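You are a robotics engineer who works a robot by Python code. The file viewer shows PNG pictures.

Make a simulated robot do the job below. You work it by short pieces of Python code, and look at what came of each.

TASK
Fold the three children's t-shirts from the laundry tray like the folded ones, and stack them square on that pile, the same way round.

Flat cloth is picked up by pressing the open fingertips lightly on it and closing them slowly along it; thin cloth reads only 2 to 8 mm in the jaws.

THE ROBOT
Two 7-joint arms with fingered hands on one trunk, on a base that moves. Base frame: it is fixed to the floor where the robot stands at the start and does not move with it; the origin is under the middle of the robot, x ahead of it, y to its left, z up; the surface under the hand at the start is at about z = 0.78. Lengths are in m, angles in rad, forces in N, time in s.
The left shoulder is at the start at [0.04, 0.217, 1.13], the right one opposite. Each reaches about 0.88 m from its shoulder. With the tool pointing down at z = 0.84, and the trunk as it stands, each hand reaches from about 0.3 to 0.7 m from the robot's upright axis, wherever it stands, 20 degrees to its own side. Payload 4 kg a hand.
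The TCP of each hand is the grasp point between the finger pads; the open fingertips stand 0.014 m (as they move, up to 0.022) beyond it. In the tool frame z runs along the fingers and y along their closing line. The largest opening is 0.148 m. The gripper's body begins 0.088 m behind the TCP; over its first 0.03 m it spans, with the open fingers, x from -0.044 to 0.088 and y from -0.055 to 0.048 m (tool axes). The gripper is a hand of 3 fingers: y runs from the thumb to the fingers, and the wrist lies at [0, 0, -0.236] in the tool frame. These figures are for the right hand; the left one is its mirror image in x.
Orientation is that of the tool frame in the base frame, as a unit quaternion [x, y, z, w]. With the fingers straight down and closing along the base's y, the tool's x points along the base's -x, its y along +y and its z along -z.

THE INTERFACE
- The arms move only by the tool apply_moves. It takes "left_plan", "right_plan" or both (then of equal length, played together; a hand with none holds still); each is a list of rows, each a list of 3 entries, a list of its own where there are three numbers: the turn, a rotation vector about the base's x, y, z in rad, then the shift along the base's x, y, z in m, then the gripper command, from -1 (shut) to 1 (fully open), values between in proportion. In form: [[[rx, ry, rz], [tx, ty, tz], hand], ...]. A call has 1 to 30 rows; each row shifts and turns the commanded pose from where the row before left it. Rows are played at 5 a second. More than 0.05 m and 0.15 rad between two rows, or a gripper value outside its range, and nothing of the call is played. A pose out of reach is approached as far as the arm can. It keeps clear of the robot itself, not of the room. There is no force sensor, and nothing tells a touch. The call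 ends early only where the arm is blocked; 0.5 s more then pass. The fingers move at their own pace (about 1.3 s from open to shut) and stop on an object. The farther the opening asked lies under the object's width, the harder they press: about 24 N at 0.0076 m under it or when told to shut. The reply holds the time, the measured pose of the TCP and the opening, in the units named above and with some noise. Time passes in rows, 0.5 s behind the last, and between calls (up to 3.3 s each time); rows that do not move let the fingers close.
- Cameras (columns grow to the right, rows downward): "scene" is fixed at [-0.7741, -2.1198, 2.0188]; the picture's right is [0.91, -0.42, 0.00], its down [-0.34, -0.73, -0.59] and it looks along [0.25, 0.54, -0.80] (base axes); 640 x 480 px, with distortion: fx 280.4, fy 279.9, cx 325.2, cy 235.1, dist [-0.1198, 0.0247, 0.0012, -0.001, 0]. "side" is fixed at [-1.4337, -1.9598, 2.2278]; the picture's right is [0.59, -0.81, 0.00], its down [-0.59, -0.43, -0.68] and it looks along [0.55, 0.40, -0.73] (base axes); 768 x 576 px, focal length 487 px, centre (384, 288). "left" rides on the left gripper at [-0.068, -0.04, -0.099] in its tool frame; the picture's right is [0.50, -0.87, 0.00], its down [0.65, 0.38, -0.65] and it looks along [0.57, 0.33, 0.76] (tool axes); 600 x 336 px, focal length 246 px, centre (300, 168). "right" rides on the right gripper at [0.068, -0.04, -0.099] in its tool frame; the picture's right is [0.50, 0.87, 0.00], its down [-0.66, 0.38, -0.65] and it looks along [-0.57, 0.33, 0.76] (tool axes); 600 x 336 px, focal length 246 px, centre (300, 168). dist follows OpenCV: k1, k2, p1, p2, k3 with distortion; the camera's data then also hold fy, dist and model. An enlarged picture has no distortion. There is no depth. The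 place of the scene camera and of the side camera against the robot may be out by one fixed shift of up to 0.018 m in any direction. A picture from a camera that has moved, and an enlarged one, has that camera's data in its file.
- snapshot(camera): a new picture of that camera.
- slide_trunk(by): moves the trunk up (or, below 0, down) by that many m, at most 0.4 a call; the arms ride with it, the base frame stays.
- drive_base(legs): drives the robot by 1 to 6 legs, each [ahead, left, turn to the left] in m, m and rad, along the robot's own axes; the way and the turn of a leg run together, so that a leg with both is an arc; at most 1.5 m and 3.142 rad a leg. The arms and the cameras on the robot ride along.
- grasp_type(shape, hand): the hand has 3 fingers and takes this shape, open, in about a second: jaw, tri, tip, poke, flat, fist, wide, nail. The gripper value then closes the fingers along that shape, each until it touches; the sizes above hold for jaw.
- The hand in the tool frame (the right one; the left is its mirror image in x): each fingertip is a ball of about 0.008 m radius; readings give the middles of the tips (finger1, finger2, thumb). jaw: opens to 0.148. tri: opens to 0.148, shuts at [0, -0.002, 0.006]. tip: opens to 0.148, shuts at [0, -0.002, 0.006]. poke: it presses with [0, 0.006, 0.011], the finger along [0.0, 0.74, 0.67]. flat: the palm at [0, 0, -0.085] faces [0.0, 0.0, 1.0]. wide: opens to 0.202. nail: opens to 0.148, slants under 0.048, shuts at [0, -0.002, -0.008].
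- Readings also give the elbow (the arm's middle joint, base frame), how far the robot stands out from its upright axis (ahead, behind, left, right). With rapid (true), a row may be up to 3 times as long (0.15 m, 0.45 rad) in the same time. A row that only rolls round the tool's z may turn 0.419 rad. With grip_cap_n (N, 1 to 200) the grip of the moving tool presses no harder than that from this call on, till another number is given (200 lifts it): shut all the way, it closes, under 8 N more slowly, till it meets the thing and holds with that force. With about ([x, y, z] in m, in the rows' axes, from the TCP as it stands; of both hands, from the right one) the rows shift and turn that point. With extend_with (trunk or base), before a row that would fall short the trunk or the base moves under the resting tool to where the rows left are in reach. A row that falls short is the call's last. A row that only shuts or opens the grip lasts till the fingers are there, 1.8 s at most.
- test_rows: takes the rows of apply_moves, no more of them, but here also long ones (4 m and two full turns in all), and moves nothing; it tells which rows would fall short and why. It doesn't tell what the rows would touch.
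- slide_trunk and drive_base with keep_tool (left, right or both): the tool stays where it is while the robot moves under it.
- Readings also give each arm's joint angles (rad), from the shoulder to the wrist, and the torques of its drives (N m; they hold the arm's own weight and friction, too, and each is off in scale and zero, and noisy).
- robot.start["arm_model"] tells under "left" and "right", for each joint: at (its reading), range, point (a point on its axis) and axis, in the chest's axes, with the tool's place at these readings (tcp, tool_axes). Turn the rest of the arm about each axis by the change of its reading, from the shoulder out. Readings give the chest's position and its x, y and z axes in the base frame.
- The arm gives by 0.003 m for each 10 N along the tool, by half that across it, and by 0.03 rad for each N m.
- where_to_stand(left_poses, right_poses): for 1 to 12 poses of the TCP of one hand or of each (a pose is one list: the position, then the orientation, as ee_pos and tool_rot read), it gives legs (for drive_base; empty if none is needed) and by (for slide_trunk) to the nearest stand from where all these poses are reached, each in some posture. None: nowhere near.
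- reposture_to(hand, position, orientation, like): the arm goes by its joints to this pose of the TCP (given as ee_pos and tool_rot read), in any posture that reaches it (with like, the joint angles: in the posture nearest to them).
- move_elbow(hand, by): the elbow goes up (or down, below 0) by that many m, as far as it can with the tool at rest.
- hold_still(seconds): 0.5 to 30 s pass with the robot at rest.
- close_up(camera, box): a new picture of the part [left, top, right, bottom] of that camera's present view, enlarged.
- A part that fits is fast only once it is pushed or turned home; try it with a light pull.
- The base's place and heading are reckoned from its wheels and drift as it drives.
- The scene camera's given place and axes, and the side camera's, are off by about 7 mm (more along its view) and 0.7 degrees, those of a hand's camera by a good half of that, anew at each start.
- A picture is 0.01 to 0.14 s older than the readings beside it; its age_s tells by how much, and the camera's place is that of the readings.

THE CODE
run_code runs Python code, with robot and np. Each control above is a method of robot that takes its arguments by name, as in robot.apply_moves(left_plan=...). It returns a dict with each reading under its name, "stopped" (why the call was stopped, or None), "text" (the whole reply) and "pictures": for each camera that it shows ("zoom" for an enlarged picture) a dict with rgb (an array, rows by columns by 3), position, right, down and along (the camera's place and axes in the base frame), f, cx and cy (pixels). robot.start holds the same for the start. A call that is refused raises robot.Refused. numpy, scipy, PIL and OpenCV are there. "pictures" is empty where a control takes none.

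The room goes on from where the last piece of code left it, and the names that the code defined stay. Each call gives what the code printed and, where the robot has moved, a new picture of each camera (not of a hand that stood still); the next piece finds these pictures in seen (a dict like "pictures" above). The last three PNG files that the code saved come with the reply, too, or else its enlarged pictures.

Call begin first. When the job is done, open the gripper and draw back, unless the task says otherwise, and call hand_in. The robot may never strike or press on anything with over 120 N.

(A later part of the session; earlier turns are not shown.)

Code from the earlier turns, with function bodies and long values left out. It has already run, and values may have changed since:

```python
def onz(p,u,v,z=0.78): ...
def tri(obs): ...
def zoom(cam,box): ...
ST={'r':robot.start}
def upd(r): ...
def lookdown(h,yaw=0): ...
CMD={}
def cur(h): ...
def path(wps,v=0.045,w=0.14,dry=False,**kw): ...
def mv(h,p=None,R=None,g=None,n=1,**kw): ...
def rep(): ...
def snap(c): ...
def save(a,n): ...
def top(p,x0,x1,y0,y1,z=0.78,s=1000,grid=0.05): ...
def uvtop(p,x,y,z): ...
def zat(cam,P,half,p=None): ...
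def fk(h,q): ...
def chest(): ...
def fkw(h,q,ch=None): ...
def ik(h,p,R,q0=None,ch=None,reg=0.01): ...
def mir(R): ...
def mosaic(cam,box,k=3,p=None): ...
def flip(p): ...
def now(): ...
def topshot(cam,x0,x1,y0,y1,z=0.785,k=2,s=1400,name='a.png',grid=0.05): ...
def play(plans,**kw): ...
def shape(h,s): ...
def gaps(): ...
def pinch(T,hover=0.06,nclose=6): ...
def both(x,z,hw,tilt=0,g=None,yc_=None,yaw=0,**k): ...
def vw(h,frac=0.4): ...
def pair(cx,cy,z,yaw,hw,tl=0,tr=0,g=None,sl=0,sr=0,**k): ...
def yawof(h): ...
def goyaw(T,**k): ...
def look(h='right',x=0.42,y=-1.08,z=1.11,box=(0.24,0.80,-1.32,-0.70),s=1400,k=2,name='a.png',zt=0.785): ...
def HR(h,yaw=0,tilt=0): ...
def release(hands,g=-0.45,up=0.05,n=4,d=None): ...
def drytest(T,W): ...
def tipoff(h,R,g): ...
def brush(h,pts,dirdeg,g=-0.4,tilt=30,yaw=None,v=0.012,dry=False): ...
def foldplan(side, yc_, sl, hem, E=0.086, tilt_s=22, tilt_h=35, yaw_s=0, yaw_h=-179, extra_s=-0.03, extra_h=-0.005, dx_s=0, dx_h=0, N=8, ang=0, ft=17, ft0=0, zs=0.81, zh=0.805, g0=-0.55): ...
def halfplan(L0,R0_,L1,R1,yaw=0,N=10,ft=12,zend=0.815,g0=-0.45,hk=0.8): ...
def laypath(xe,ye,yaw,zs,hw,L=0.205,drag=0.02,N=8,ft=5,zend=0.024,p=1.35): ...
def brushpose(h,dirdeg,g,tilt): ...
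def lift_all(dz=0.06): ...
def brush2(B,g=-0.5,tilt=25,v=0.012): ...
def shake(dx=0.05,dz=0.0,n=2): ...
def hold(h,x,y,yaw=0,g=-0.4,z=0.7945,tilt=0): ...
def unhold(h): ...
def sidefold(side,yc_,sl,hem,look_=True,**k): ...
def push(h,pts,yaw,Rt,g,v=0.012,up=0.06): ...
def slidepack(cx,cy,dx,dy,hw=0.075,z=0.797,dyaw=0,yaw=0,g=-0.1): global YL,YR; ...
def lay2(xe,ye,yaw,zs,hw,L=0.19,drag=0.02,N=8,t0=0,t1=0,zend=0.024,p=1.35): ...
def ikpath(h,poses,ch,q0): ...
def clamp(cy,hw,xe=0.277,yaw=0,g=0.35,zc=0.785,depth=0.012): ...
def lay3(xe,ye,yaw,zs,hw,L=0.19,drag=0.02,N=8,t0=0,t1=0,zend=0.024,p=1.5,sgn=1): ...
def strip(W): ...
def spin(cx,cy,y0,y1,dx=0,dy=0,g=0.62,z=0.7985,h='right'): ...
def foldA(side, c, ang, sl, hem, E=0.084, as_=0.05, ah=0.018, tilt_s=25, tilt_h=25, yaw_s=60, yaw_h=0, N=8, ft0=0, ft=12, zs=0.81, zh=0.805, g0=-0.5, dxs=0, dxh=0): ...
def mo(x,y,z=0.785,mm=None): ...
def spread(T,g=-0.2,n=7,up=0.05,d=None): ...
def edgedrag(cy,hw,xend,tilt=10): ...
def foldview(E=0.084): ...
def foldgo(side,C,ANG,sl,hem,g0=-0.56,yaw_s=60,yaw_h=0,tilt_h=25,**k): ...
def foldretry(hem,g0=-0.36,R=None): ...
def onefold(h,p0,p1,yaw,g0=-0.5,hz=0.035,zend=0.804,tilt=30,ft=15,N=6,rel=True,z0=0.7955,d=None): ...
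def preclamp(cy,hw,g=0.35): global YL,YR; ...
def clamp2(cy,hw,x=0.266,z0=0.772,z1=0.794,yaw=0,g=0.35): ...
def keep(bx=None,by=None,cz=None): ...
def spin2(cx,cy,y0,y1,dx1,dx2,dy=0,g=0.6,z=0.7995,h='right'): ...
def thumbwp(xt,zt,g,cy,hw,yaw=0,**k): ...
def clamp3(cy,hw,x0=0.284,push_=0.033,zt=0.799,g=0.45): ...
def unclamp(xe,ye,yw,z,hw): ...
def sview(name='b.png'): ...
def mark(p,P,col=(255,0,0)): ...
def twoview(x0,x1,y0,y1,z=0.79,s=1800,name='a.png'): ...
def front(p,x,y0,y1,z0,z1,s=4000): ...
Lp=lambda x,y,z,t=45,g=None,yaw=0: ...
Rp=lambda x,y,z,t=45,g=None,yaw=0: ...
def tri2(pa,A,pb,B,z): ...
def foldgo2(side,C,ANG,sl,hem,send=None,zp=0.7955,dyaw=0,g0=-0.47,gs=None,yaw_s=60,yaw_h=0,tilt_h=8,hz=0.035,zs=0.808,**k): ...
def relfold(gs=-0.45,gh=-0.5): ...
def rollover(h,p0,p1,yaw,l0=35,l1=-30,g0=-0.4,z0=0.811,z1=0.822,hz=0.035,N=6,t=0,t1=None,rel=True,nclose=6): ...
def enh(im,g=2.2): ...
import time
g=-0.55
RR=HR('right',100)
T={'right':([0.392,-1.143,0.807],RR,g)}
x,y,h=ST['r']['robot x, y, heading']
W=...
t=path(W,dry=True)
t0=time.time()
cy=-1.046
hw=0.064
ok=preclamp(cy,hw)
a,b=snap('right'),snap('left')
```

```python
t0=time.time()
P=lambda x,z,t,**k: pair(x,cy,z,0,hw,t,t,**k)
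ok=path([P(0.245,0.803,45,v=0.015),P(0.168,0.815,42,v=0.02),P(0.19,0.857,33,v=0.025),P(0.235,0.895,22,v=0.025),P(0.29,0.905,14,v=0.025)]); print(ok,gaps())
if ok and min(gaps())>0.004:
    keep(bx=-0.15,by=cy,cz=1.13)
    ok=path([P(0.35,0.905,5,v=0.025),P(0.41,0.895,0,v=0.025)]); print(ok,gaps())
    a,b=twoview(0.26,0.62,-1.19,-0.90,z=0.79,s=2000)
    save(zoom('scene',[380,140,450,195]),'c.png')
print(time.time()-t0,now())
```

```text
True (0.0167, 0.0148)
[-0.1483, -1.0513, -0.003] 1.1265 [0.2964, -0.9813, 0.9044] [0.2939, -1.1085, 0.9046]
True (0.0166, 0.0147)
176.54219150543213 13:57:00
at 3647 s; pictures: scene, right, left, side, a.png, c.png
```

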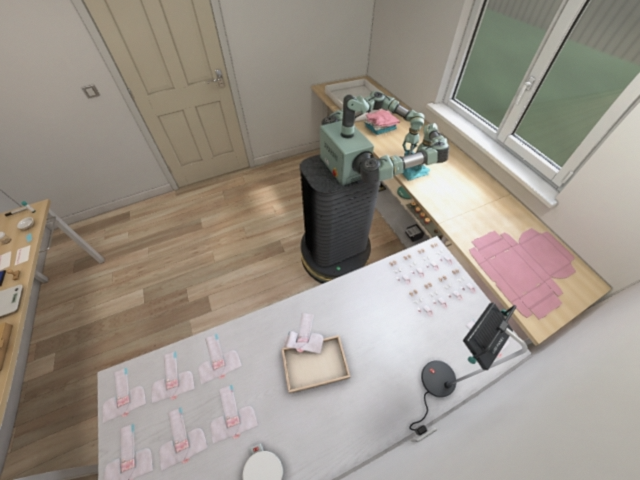

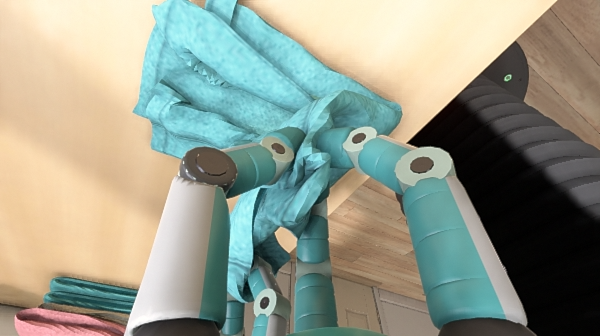

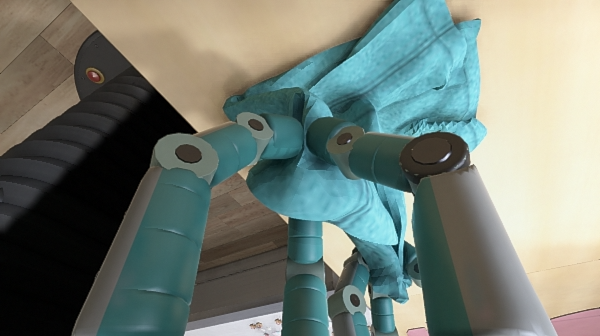

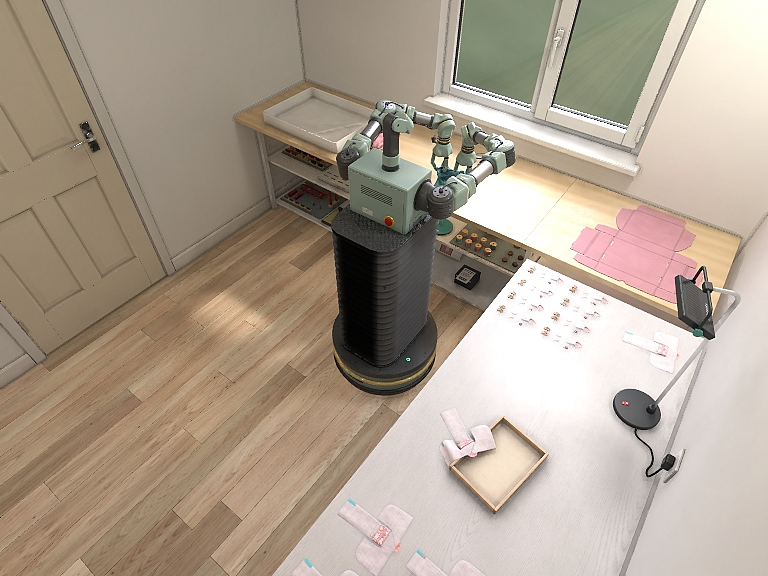

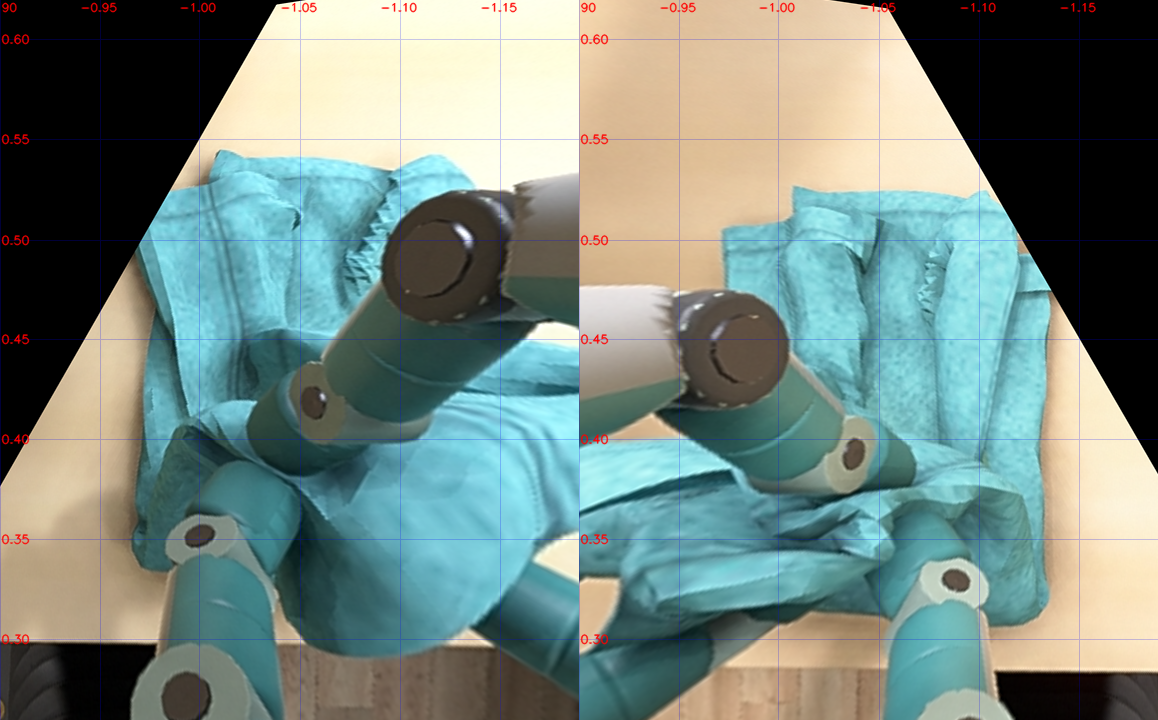

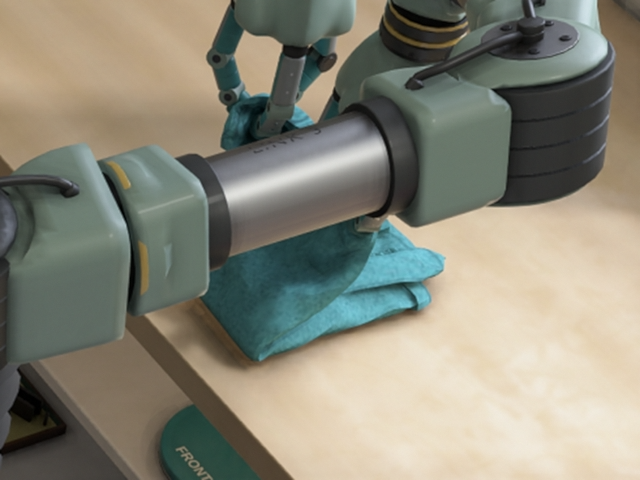

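```python
t0=time.time()
cy=-1.05
path([P(0.432,0.888,0,v=0.025)])
upd(robot.drive_base(legs=[[0.04,0,0]])); CMD.clear()
keep(bx=0.0)
W=[P(0.478,0.862,-14,v=0.02),P(0.491,0.828,-24,v=0.016)]
t=path(W,dry=True); print(t[:300])
if 'short' not in t:
    path(W); print(gaps())
    a,b=twoview(0.26,0.62,-1.19,-0.90,z=0.795,s=2000)
    save(zoom('scene',[390,140,455,190]),'c.png')
print(time.time()-t0,now())
```

```text
[-0.003, -1.0452, -0.005] 1.1269 [0.4704, -0.9861, 0.888] [0.4712, -1.1138, 0.8866]
every row is in reach
left fingertips at the last pose, as now bent (base frame): [[0.488, -0.979, 0.827], [0.488, -0.995, 0.827], [0.5, -0.987, 0.821]]
right fingertips at the last pose, as now bent (base frame): [[0.487, -1.122, 0.829], [0.488, -1.106, 0.829], [0.5, -1.114, 0.821]]
(0.0166, 0.0148)
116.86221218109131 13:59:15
at 3655 s; pictures: scene, right, left, side, a.png, c.png
```

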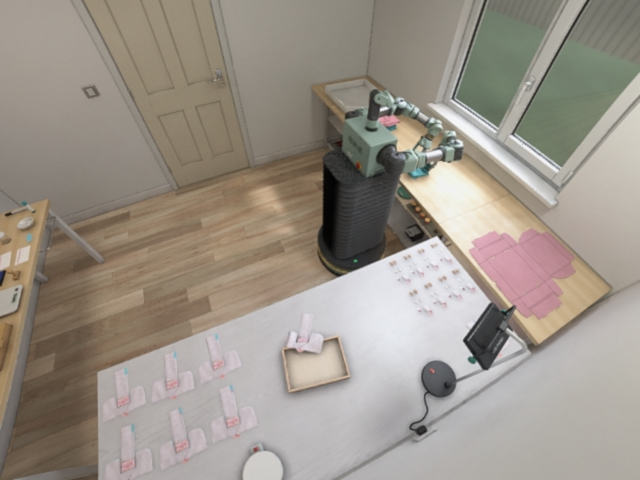

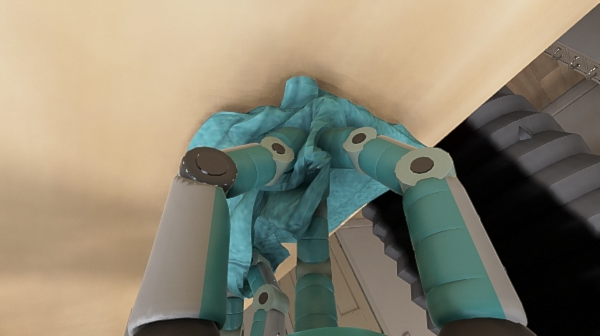

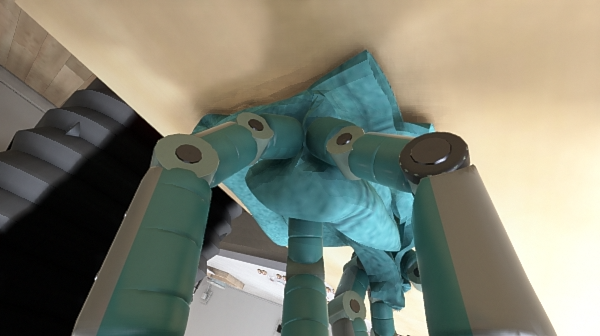

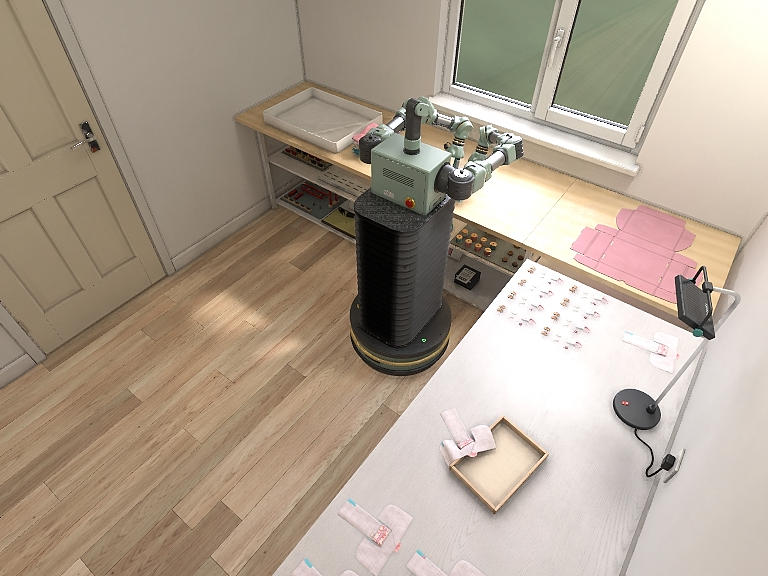

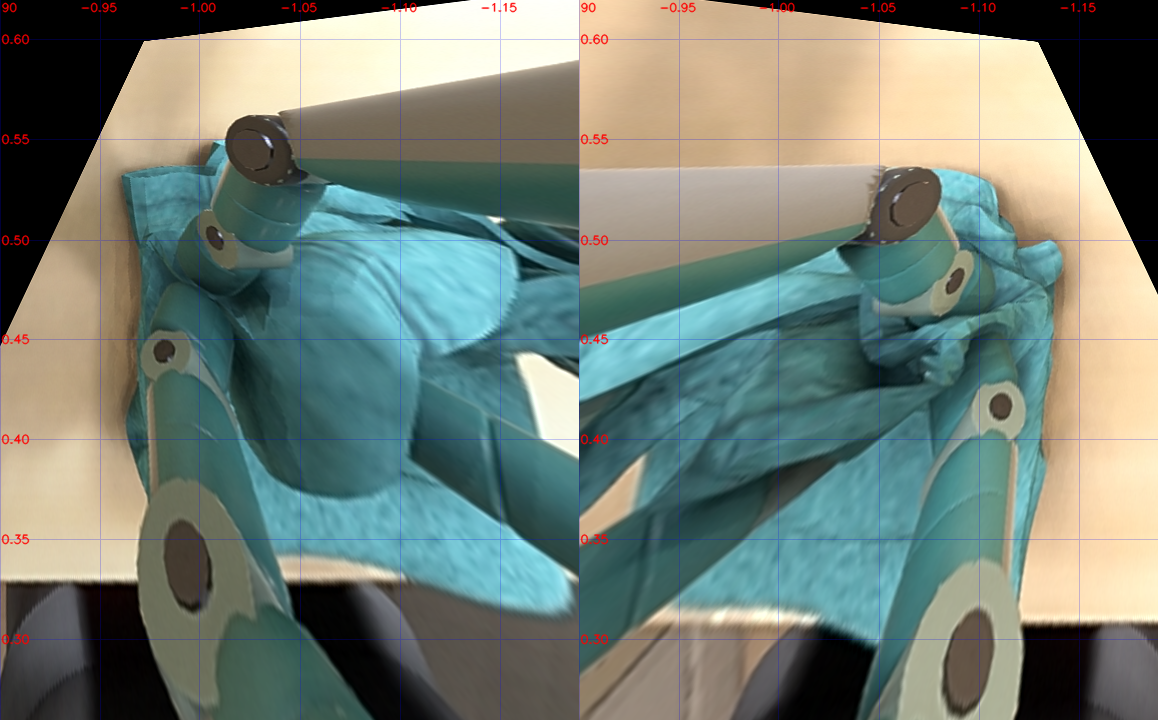

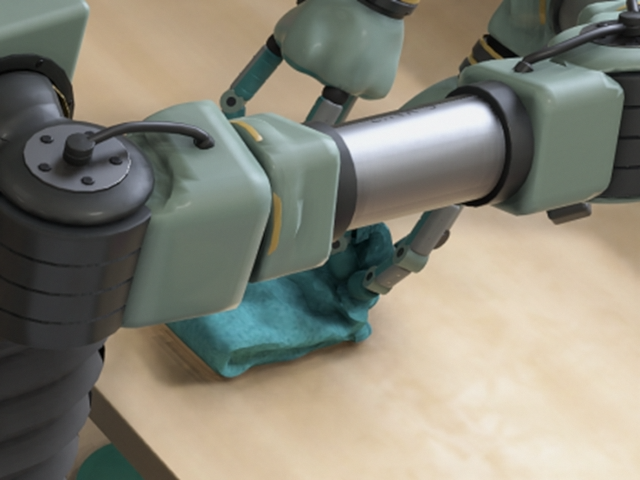

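```python
t0=time.time()
x0=0.491
path([P(x0,0.828,-24,g=-0.1,n=5),P(x0+0.023,0.836,-24,g=0,v=0.012),P(x0+0.045,0.856,-22,g=0,v=0.016),P(x0+0.04,0.90,-15,g=0,v=0.03)])
a=np.vstack([snap('right')['rgb'],snap('left')['rgb']]); save(a,'b.png')
path([pair(x0,cy,0.97,0,0.10,0,0,g=0)])
upd(robot.drive_base(legs=[[-0.07-ST['r']['robot x, y, heading'][0],0,0]])); CMD.clear()
upd(robot.slide_trunk(by=float(1.18-ST['r']['chest position'][2]))); CMD.clear()
m=look(x=0.38,y=-1.10,z=1.08,box=(0.26,0.62,-1.22,-0.88),s=2600,zt=0.80)
print(time.time()-t0,now(),ST['r']['robot x, y, heading'])
```

```text
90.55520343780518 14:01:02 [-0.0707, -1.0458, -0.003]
at 3670 s; pictures: scene, right, left, side, b.png, a.png
```

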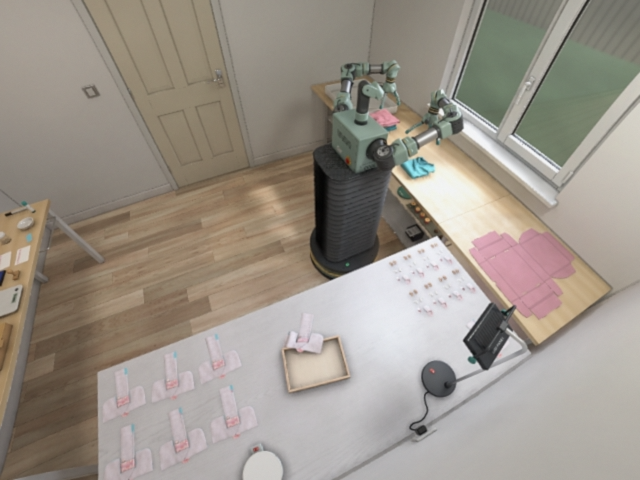

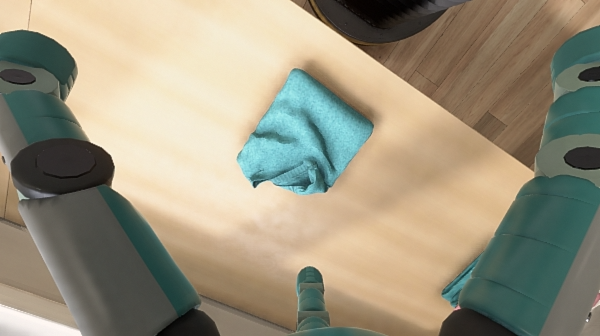

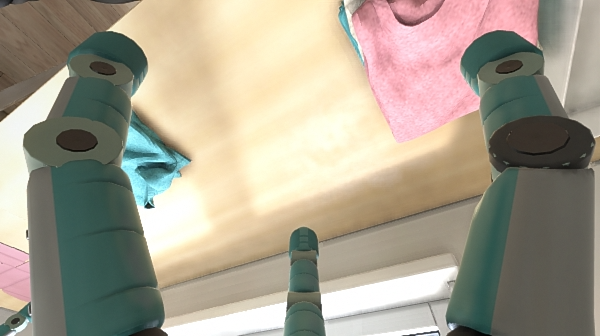

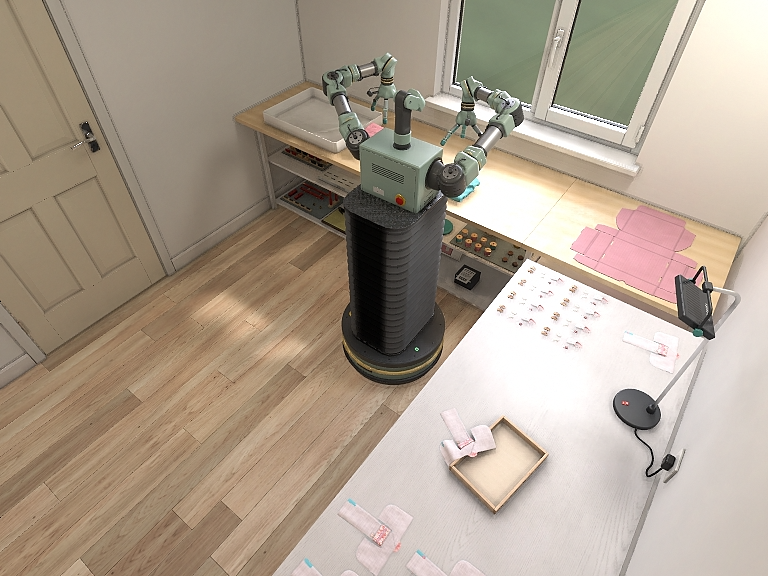

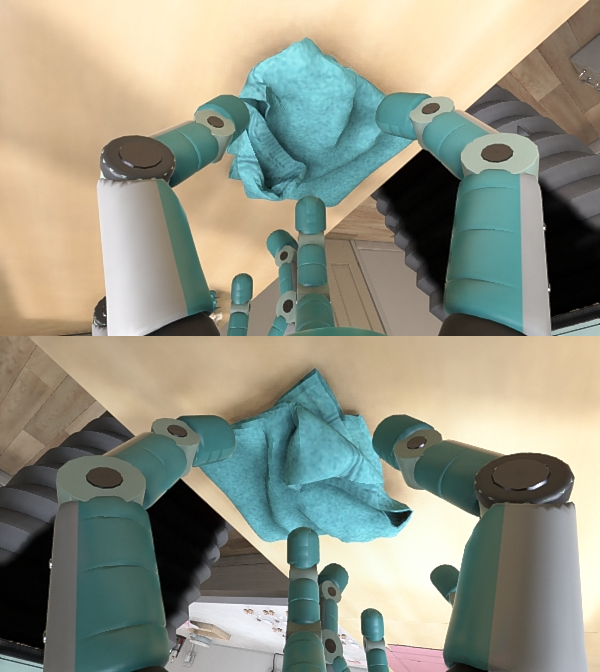

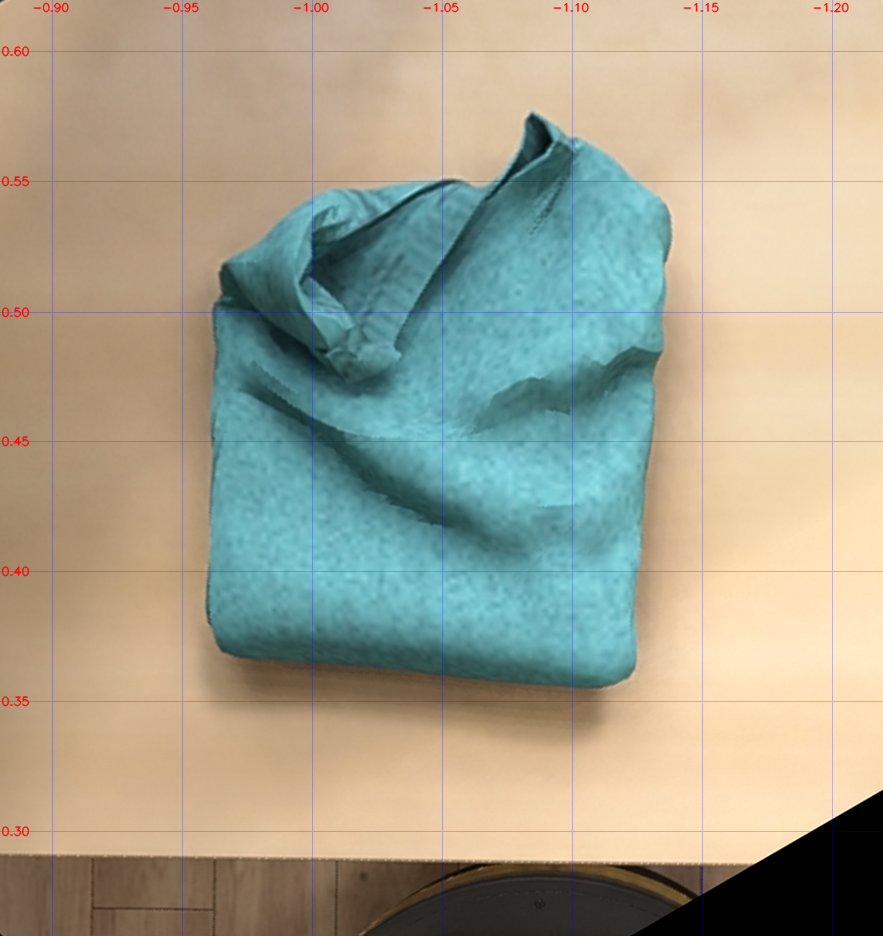

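```python
Z1=zoom('scene',[398,150,442,183]); save(Z1['rgb'],'a.png')
Z2=zoom('right',[225,120,345,205]); save(Z2['rgb'],'b.png')
Z3=zoom('left',[120,110,210,220]); save(Z3['rgb'],'c.png')
```

```text
at 3670 s; pictures: a.png, b.png, c.png
```

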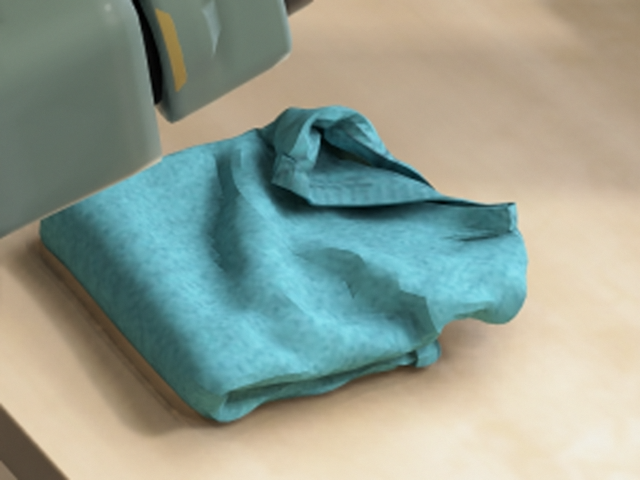

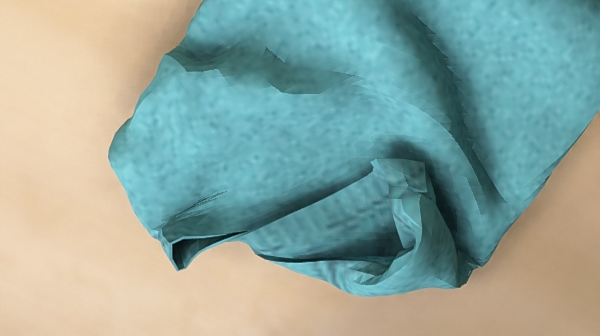

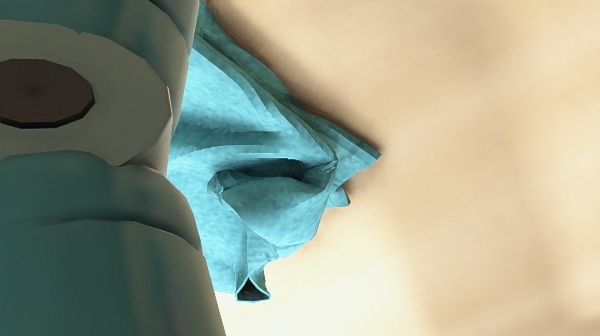

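```python
print('tipL',tri([(Z2,400,178),(Z3,218,185)]))
print('tipR',tri([(Z2,180,268),(Z3,240,298)]))
print('archL',tri([(Z2,375,293),(Z3,285,255)]))
print('hingeL',tri([(Z2,470,280),(Z3,335,170)]))
for nm,(u,v),z in (('hemR',(437,358),0.788),('foldR',(222,418),0.785),('shR',(523,300),0.815),('tipR',(514,207),0.83),('tipL',(285,170),0.84)): print(nm,np.round(onz(Z1,u,v,z),3))
print('hemL',np.round(onz(Z3,380,155,0.787),3),np.round(onz(Z3,349,203,0.79),3))
```

```text
tipL (array([ 0.4696, -1.0272,  0.8304]), array([0.0032, 0.0032]))
tipR (array([ 0.5424, -1.0889,  0.8448]), array([0.0056, 0.0056]))
archL (array([ 0.5171, -1.0142,  0.8514]), array([0.0017, 0.0017]))
hingeL (array([ 0.5028, -0.9699,  0.8151]), array([0.0028, 0.0028]))
hemR [ 0.451 -1.136  0.788]
foldR [ 0.333 -1.125  0.785]
shR [ 0.488 -1.142  0.815]
tipR [ 0.512 -1.097  0.83 ]
tipL [ 0.418 -1.036  0.84 ]
hemL [ 0.517 -0.96   0.787] [ 0.536 -1.009  0.79 ]
at 3670 s; pictures: none, as the robot has not moved
```

```python
t0=time.time()
shape('right','jaw'); g=-0.5
goyaw({'left':([0.475,-1.02,0.91],0,None,g),'right':([0.42,-1.33,1.0],0,None,g)})
T={'left':([0.478,-1.021,0.841],HR('left',0),g)}
W=[{'left':([0.50,-1.013,0.864],HR('left',0,-5),None),'v':0.016},{'left':([0.535,-1.003,0.856],HR('left',0,-12),None),'v':0.016},{'left':([0.547,-0.999,0.832],HR('left',0,-15),None),'v':0.014}]
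t=path([T]+W,dry=True); print(t[:300])
if 'short' not in t:
    pinch(T,hover=0.035,nclose=5)
    if gaps()[0]>0.003: path(W)
    print(gaps())
    release(['left'],g=-0.5,up=0.06,n=3,d={'left':[0.012,0,0]})
    goyaw({'left':([0.44,-0.80,1.0],0,None,g),'right':([0.445,-1.11,0.89],0,None,g)})
    T={'right':([0.435,-1.10,0.822],HR('right',0),g)}
    pinch(T,hover=0.035,nclose=5)
    if gaps()[1]>0.003:
        path([{'right':([0.432,-1.10,0.838],None,None),'v':0.014},{'right':([0.412,-1.099,0.838],None,None),'v':0.012},{'right':([0.412,-1.099,0.824],None,None),'v':0.012}])
    print(gaps())
    release(['right'],g=-0.35,up=0.06,n=4)
    m=look(x=0.38,y=-1.10,z=1.08,box=(0.26,0.62,-1.22,-0.88),s=2600,zt=0.81)
    Z1=zoom('scene',[398,150,442,183]); save(Z1['rgb'],'b.png')
print(time.time()-t0,now())
```

```text
left hand would fall short: row 9, 10 (row 9: the arm is stretched; short by 0.012 m and 0.017 rad; no clear posture reaches the last pose from here; it does with the base 0.1 m ahead and 0.0 to the left; it does with the tool turned by [0.0, -0.524, 0.0] rad about the base axes; with extend_with th
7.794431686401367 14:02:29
at 3674 s; pictures: scene, right, left, side
```

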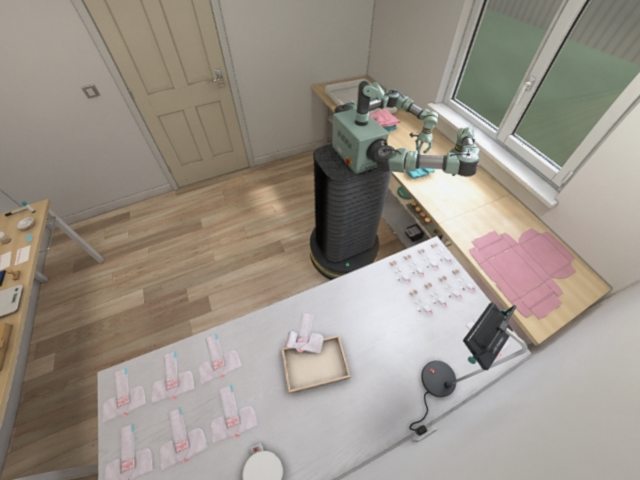

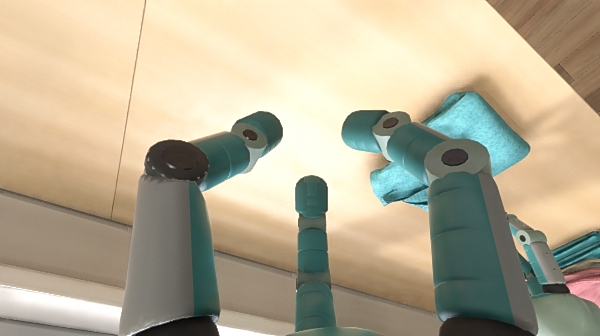

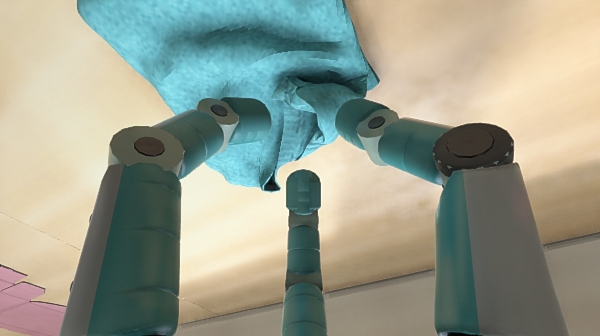

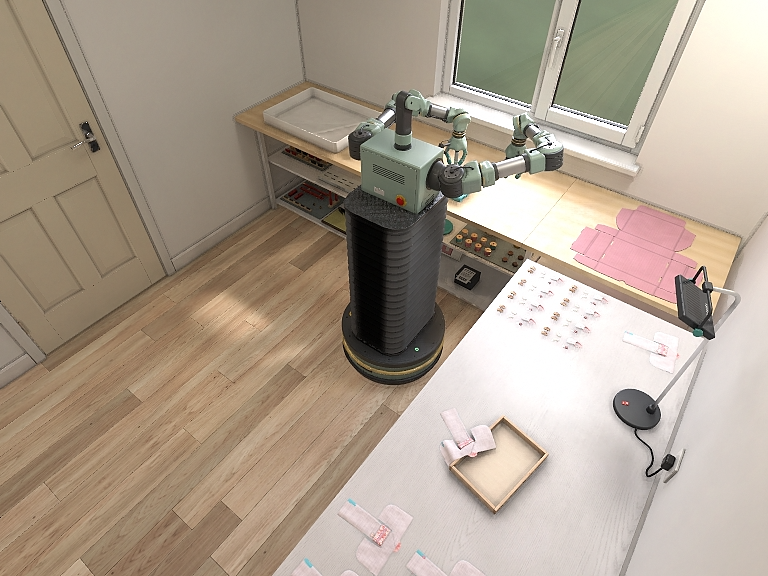

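```python
t0=time.time()
W=[{'left':([0.50,-1.013,0.864],HR('left',0,0),None),'v':0.016},{'left':([0.535,-1.003,0.856],HR('left',0,-2),None),'v':0.016},{'left':([0.547,-0.999,0.832],HR('left',0,-3),None),'v':0.014}]
t=path([T]+W,dry=True); print(t[:300])
if 'short' not in t:
    pinch(T,hover=0.035,nclose=5)
    if gaps()[0]>0.003: path(W)
    print(gaps())
    release(['left'],g=-0.5,up=0.06,n=3,d={'left':[0.006,0,0]})
    goyaw({'left':([0.44,-0.80,1.0],0,None,g),'right':([0.445,-1.11,0.89],0,None,g)})
    T={'right':([0.435,-1.10,0.822],HR('right',0),g)}
    pinch(T,hover=0.035,nclose=5)
    if gaps()[1]>0.003:
        path([{'right':([0.432,-1.10,0.838],None,None),'v':0.014},{'right':([0.412,-1.099,0.838],None,None),'v':0.012},{'right':([0.412,-1.099,0.824],None,None),'v':0.012}])
    print(gaps())
    release(['right'],g=-0.35,up=0.06,n=4)
    m=look(x=0.38,y=-1.10,z=1.08,box=(0.26,0.62,-1.22,-0.88),s=2600,zt=0.81)
    Z1=zoom('scene',[398,150,442,183]); save(Z1['rgb'],'b.png')
print(time.time()-t0,now())
```

```text
every row is in reach
left fingertips at the last pose, as now bent (base frame): [[0.525, -1.013, 0.826], [0.571, -1.013, 0.824], [0.548, -0.974, 0.825]]
pinch {'left': ([0.4793, -1.0232, 0.8397], 0.0168)}
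(0.0168, 0.0349)
pinch {'right': ([0.4359, -1.0981, 0.8224], 0.0147)}
(0.0371, 0.0134)
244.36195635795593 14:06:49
at 3701 s; pictures: scene, right, left, side, a.png, b.png
```

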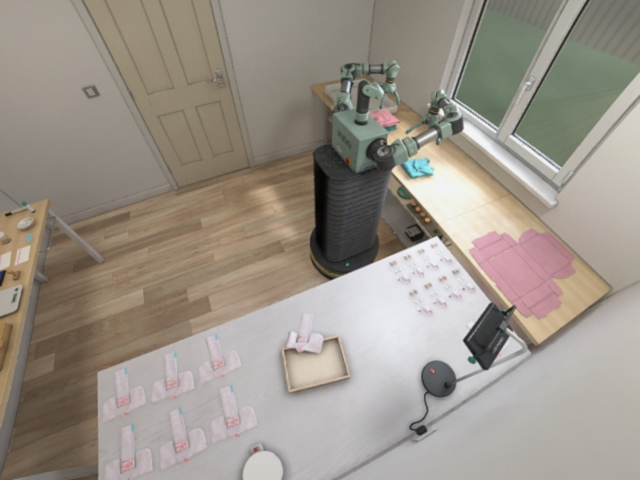

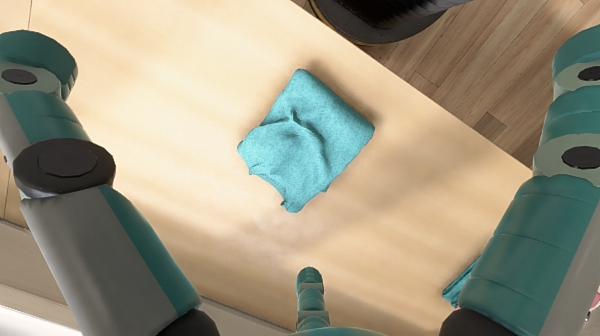

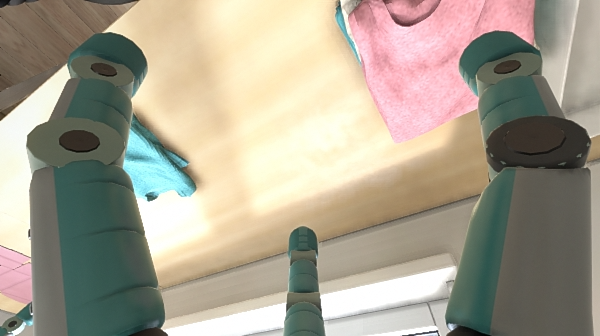

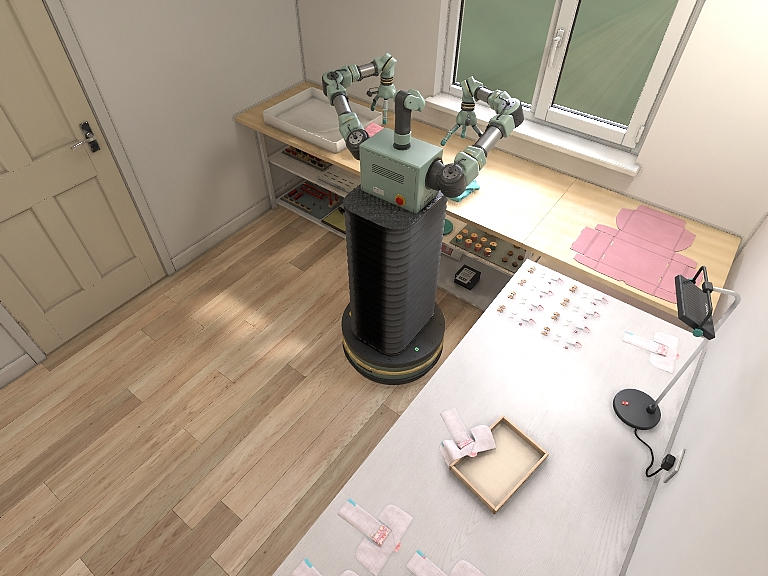

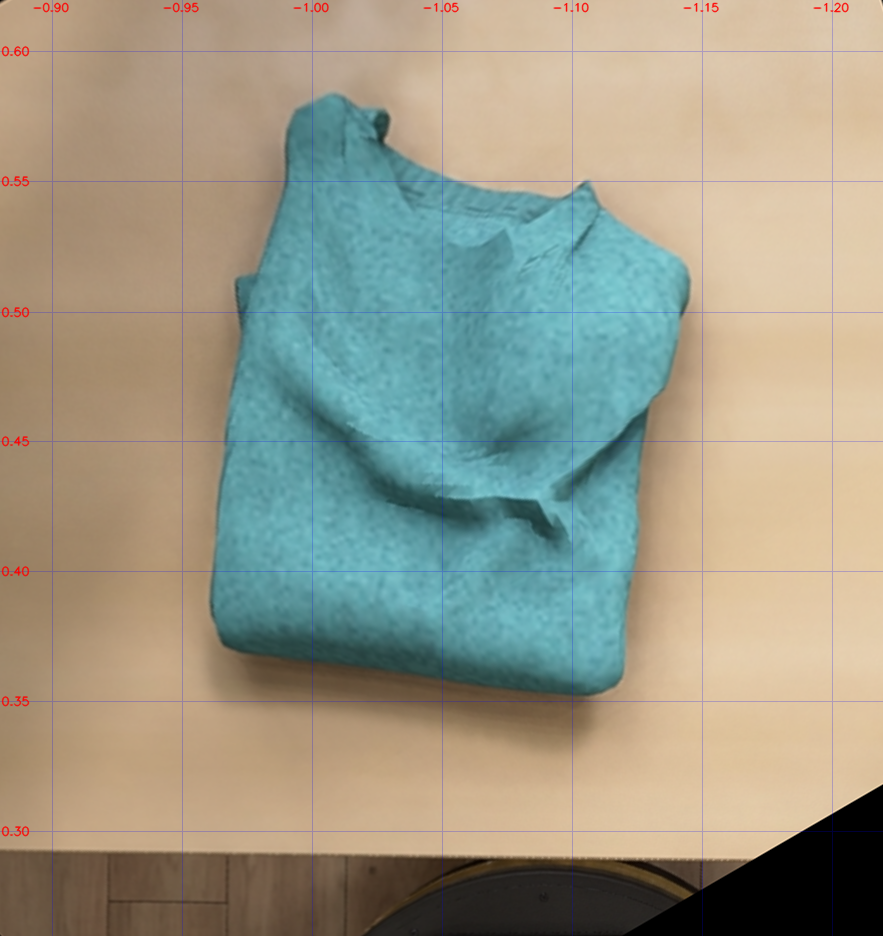

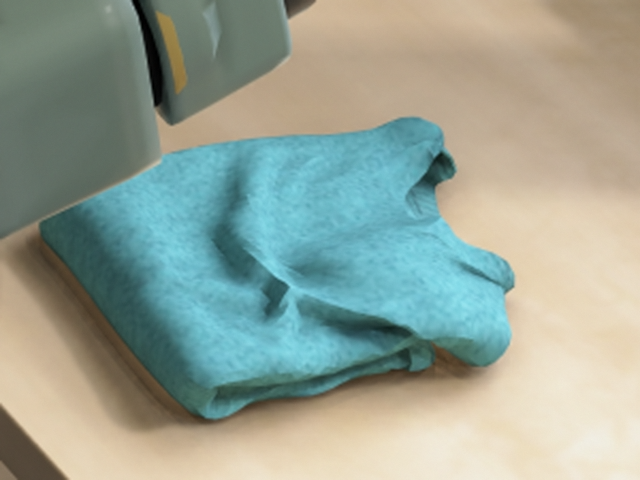

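```python
t0=time.time()
shape('right','jaw'); g=-0.5
goyaw({'left':([0.45,-1.01,0.89],0,None,g),'right':([0.42,-1.33,1.0],0,None,g)})
T={'left':([0.455,-1.012,0.819],HR('left',0),g)}
pinch(T,hover=0.035,nclose=5)
if gaps()[0]>0.003:
    path([{'left':([0.45,-1.011,0.838],None,None),'v':0.016},{'left':([0.412,-1.005,0.838],None,None),'v':0.014},{'left':([0.412,-1.005,0.822],None,None),'v':0.012}])
print(gaps())
release(['left'],g=-0.3,up=0.06,n=4)
m=look(x=0.38,y=-1.10,z=1.08,box=(0.26,0.62,-1.22,-0.88),s=2600,zt=0.81)
Z1=zoom('scene',[398,150,442,183]); save(Z1['rgb'],'b.png'); Z3=zoom('left',[120,110,210,220]); save(Z3['rgb'],'c.png')
print(time.time()-t0,now())
```

```text
pinch {'left': ([0.4565, -1.0131, 0.8194], 0.0109)}
(0.0108, 0.0361)
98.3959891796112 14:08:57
at 3719 s; pictures: scene, side, a.png, b.png, c.png
```

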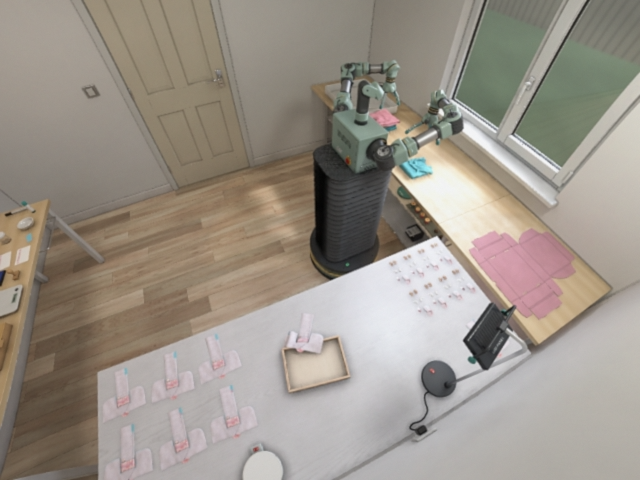

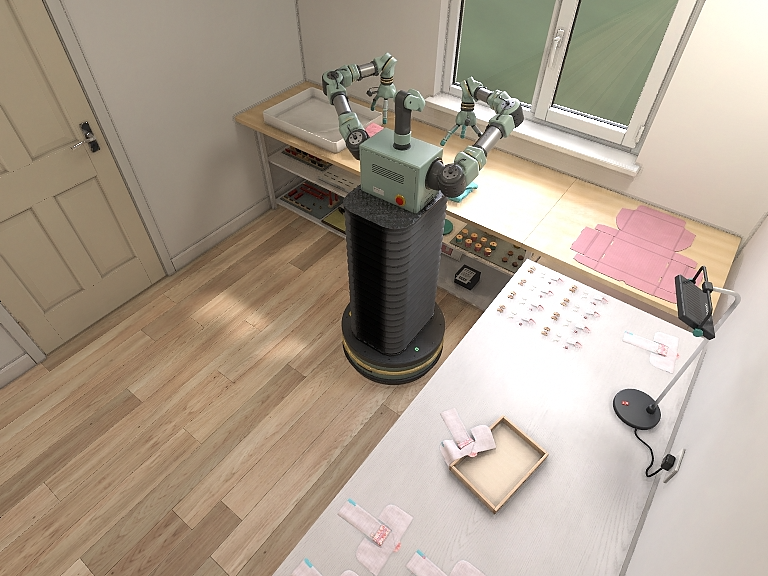

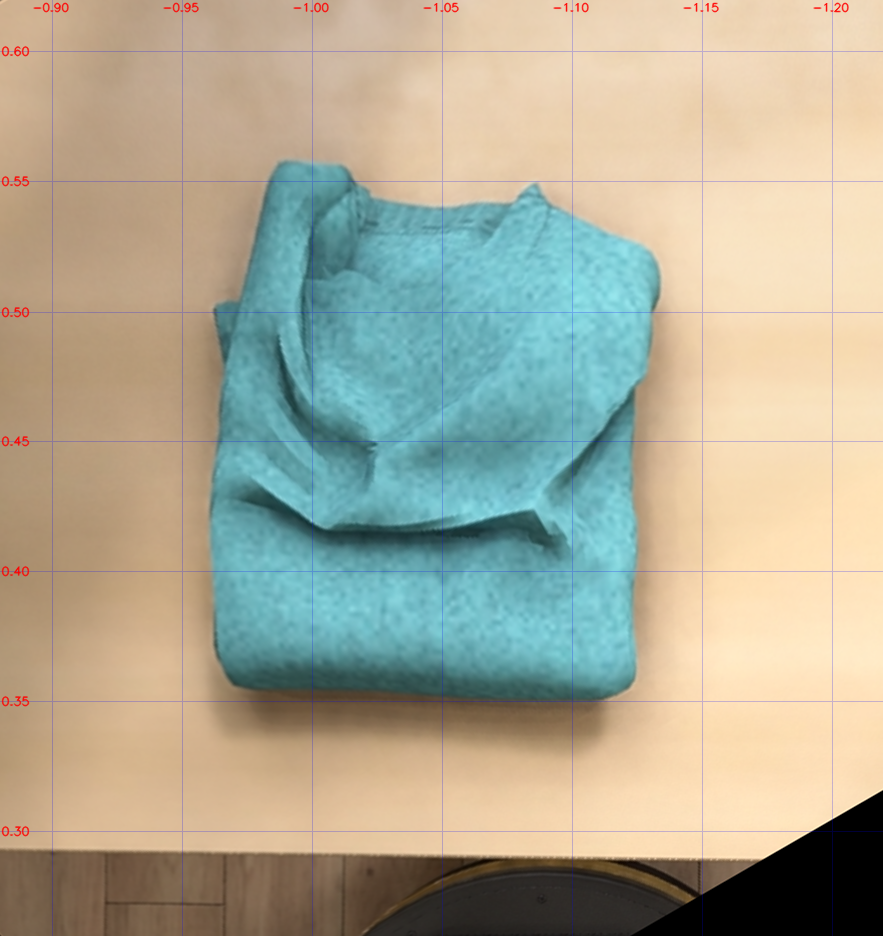

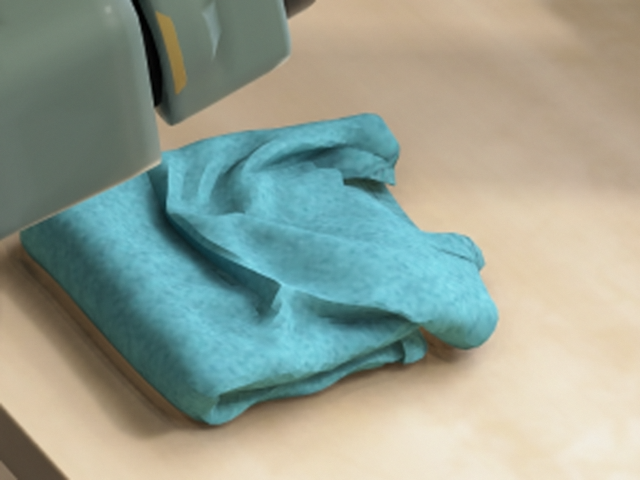

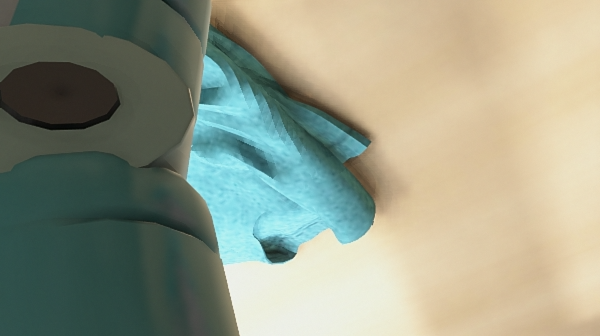

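```python
t0=time.time()
ok=spin2(0.445,-1.048,30,217,-0.055,-0.052,z=0.80); print(ok)
m=look(x=0.34,y=-1.10,z=1.08,box=(0.18,0.54,-1.22,-0.88),s=2600,zt=0.80)
Z1=zoom('scene',[385,152,433,188]); save(Z1['rgb'],'b.png')
print(time.time()-t0,now())
```

```text
[0.4468, -1.0469, 0.806]
True
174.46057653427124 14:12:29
at 3741 s; pictures: scene, right, side, a.png, b.png
```

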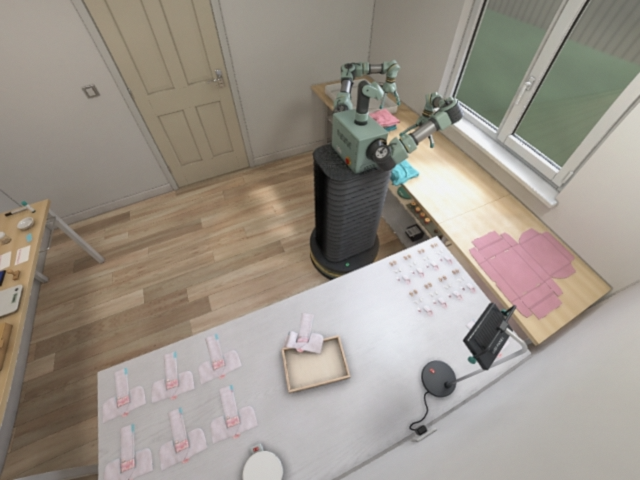

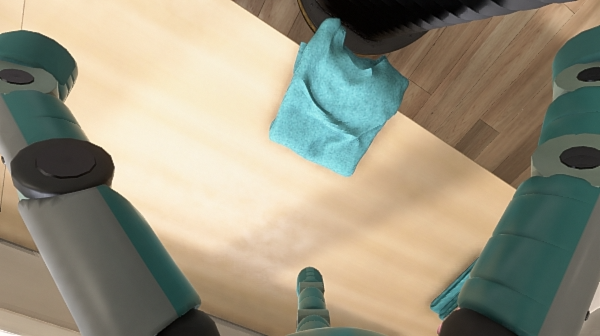

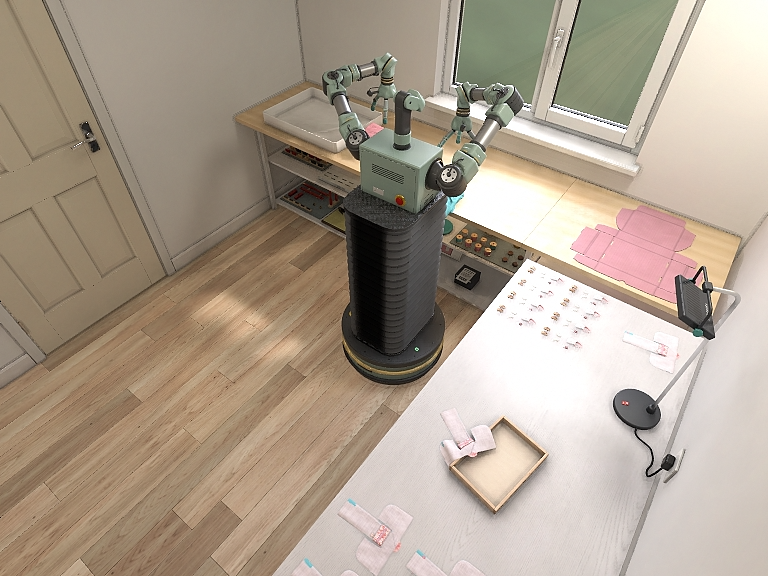

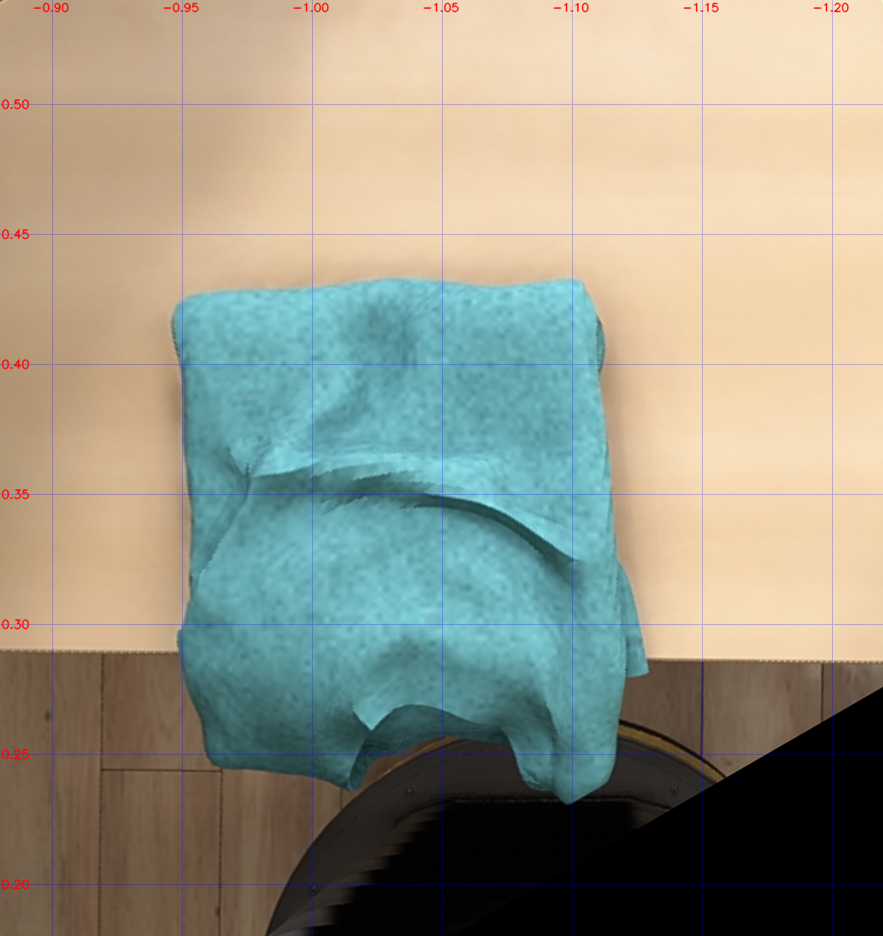

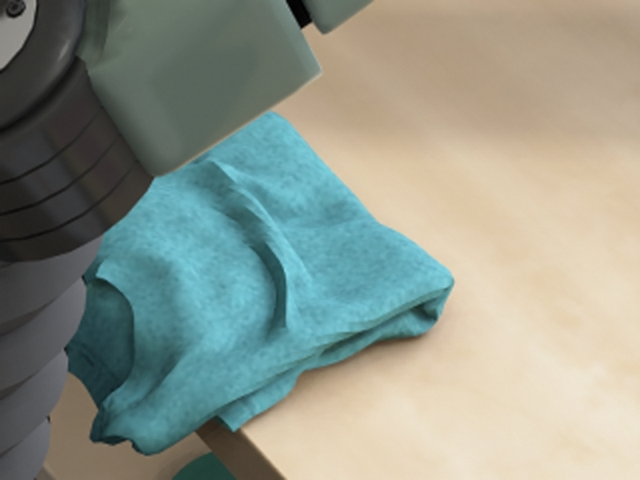

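```python
t0=time.time()
cy=-1.039; hw=0.064
ok=preclamp(cy,0.066); print(ok,ST['r']['robot x, y, heading'])
a,b=snap('right'),snap('left'); im0=np.vstack([a['rgb'],b['rgb']])
if ok:
    im=clamp3(cy,hw,x0=0.311,push_=0.006,zt=0.797); save(np.hstack([im0,im]),'a.png')
    if min(gaps())>0.006:
        path([P(0.266,0.815,45,v=0.012),P(0.268,0.85,42,v=0.014)]); print(gaps())
    save(zoom('scene',[380,150,430,190]),'b.png'); save(zoom('side',[425,170,495,225]),'c.png')
print(time.time()-t0,now())
```

```text
True [-0.3356, -1.041, 0.004]
clamp (0.0194, 0.0141) [0.2657, -0.977, 0.7948] [0.2659, -1.1034, 0.7949]
(0.0193, 0.0141)
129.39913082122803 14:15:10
at 3760 s; pictures: scene, right, left, side, a.png, b.png, c.png
```

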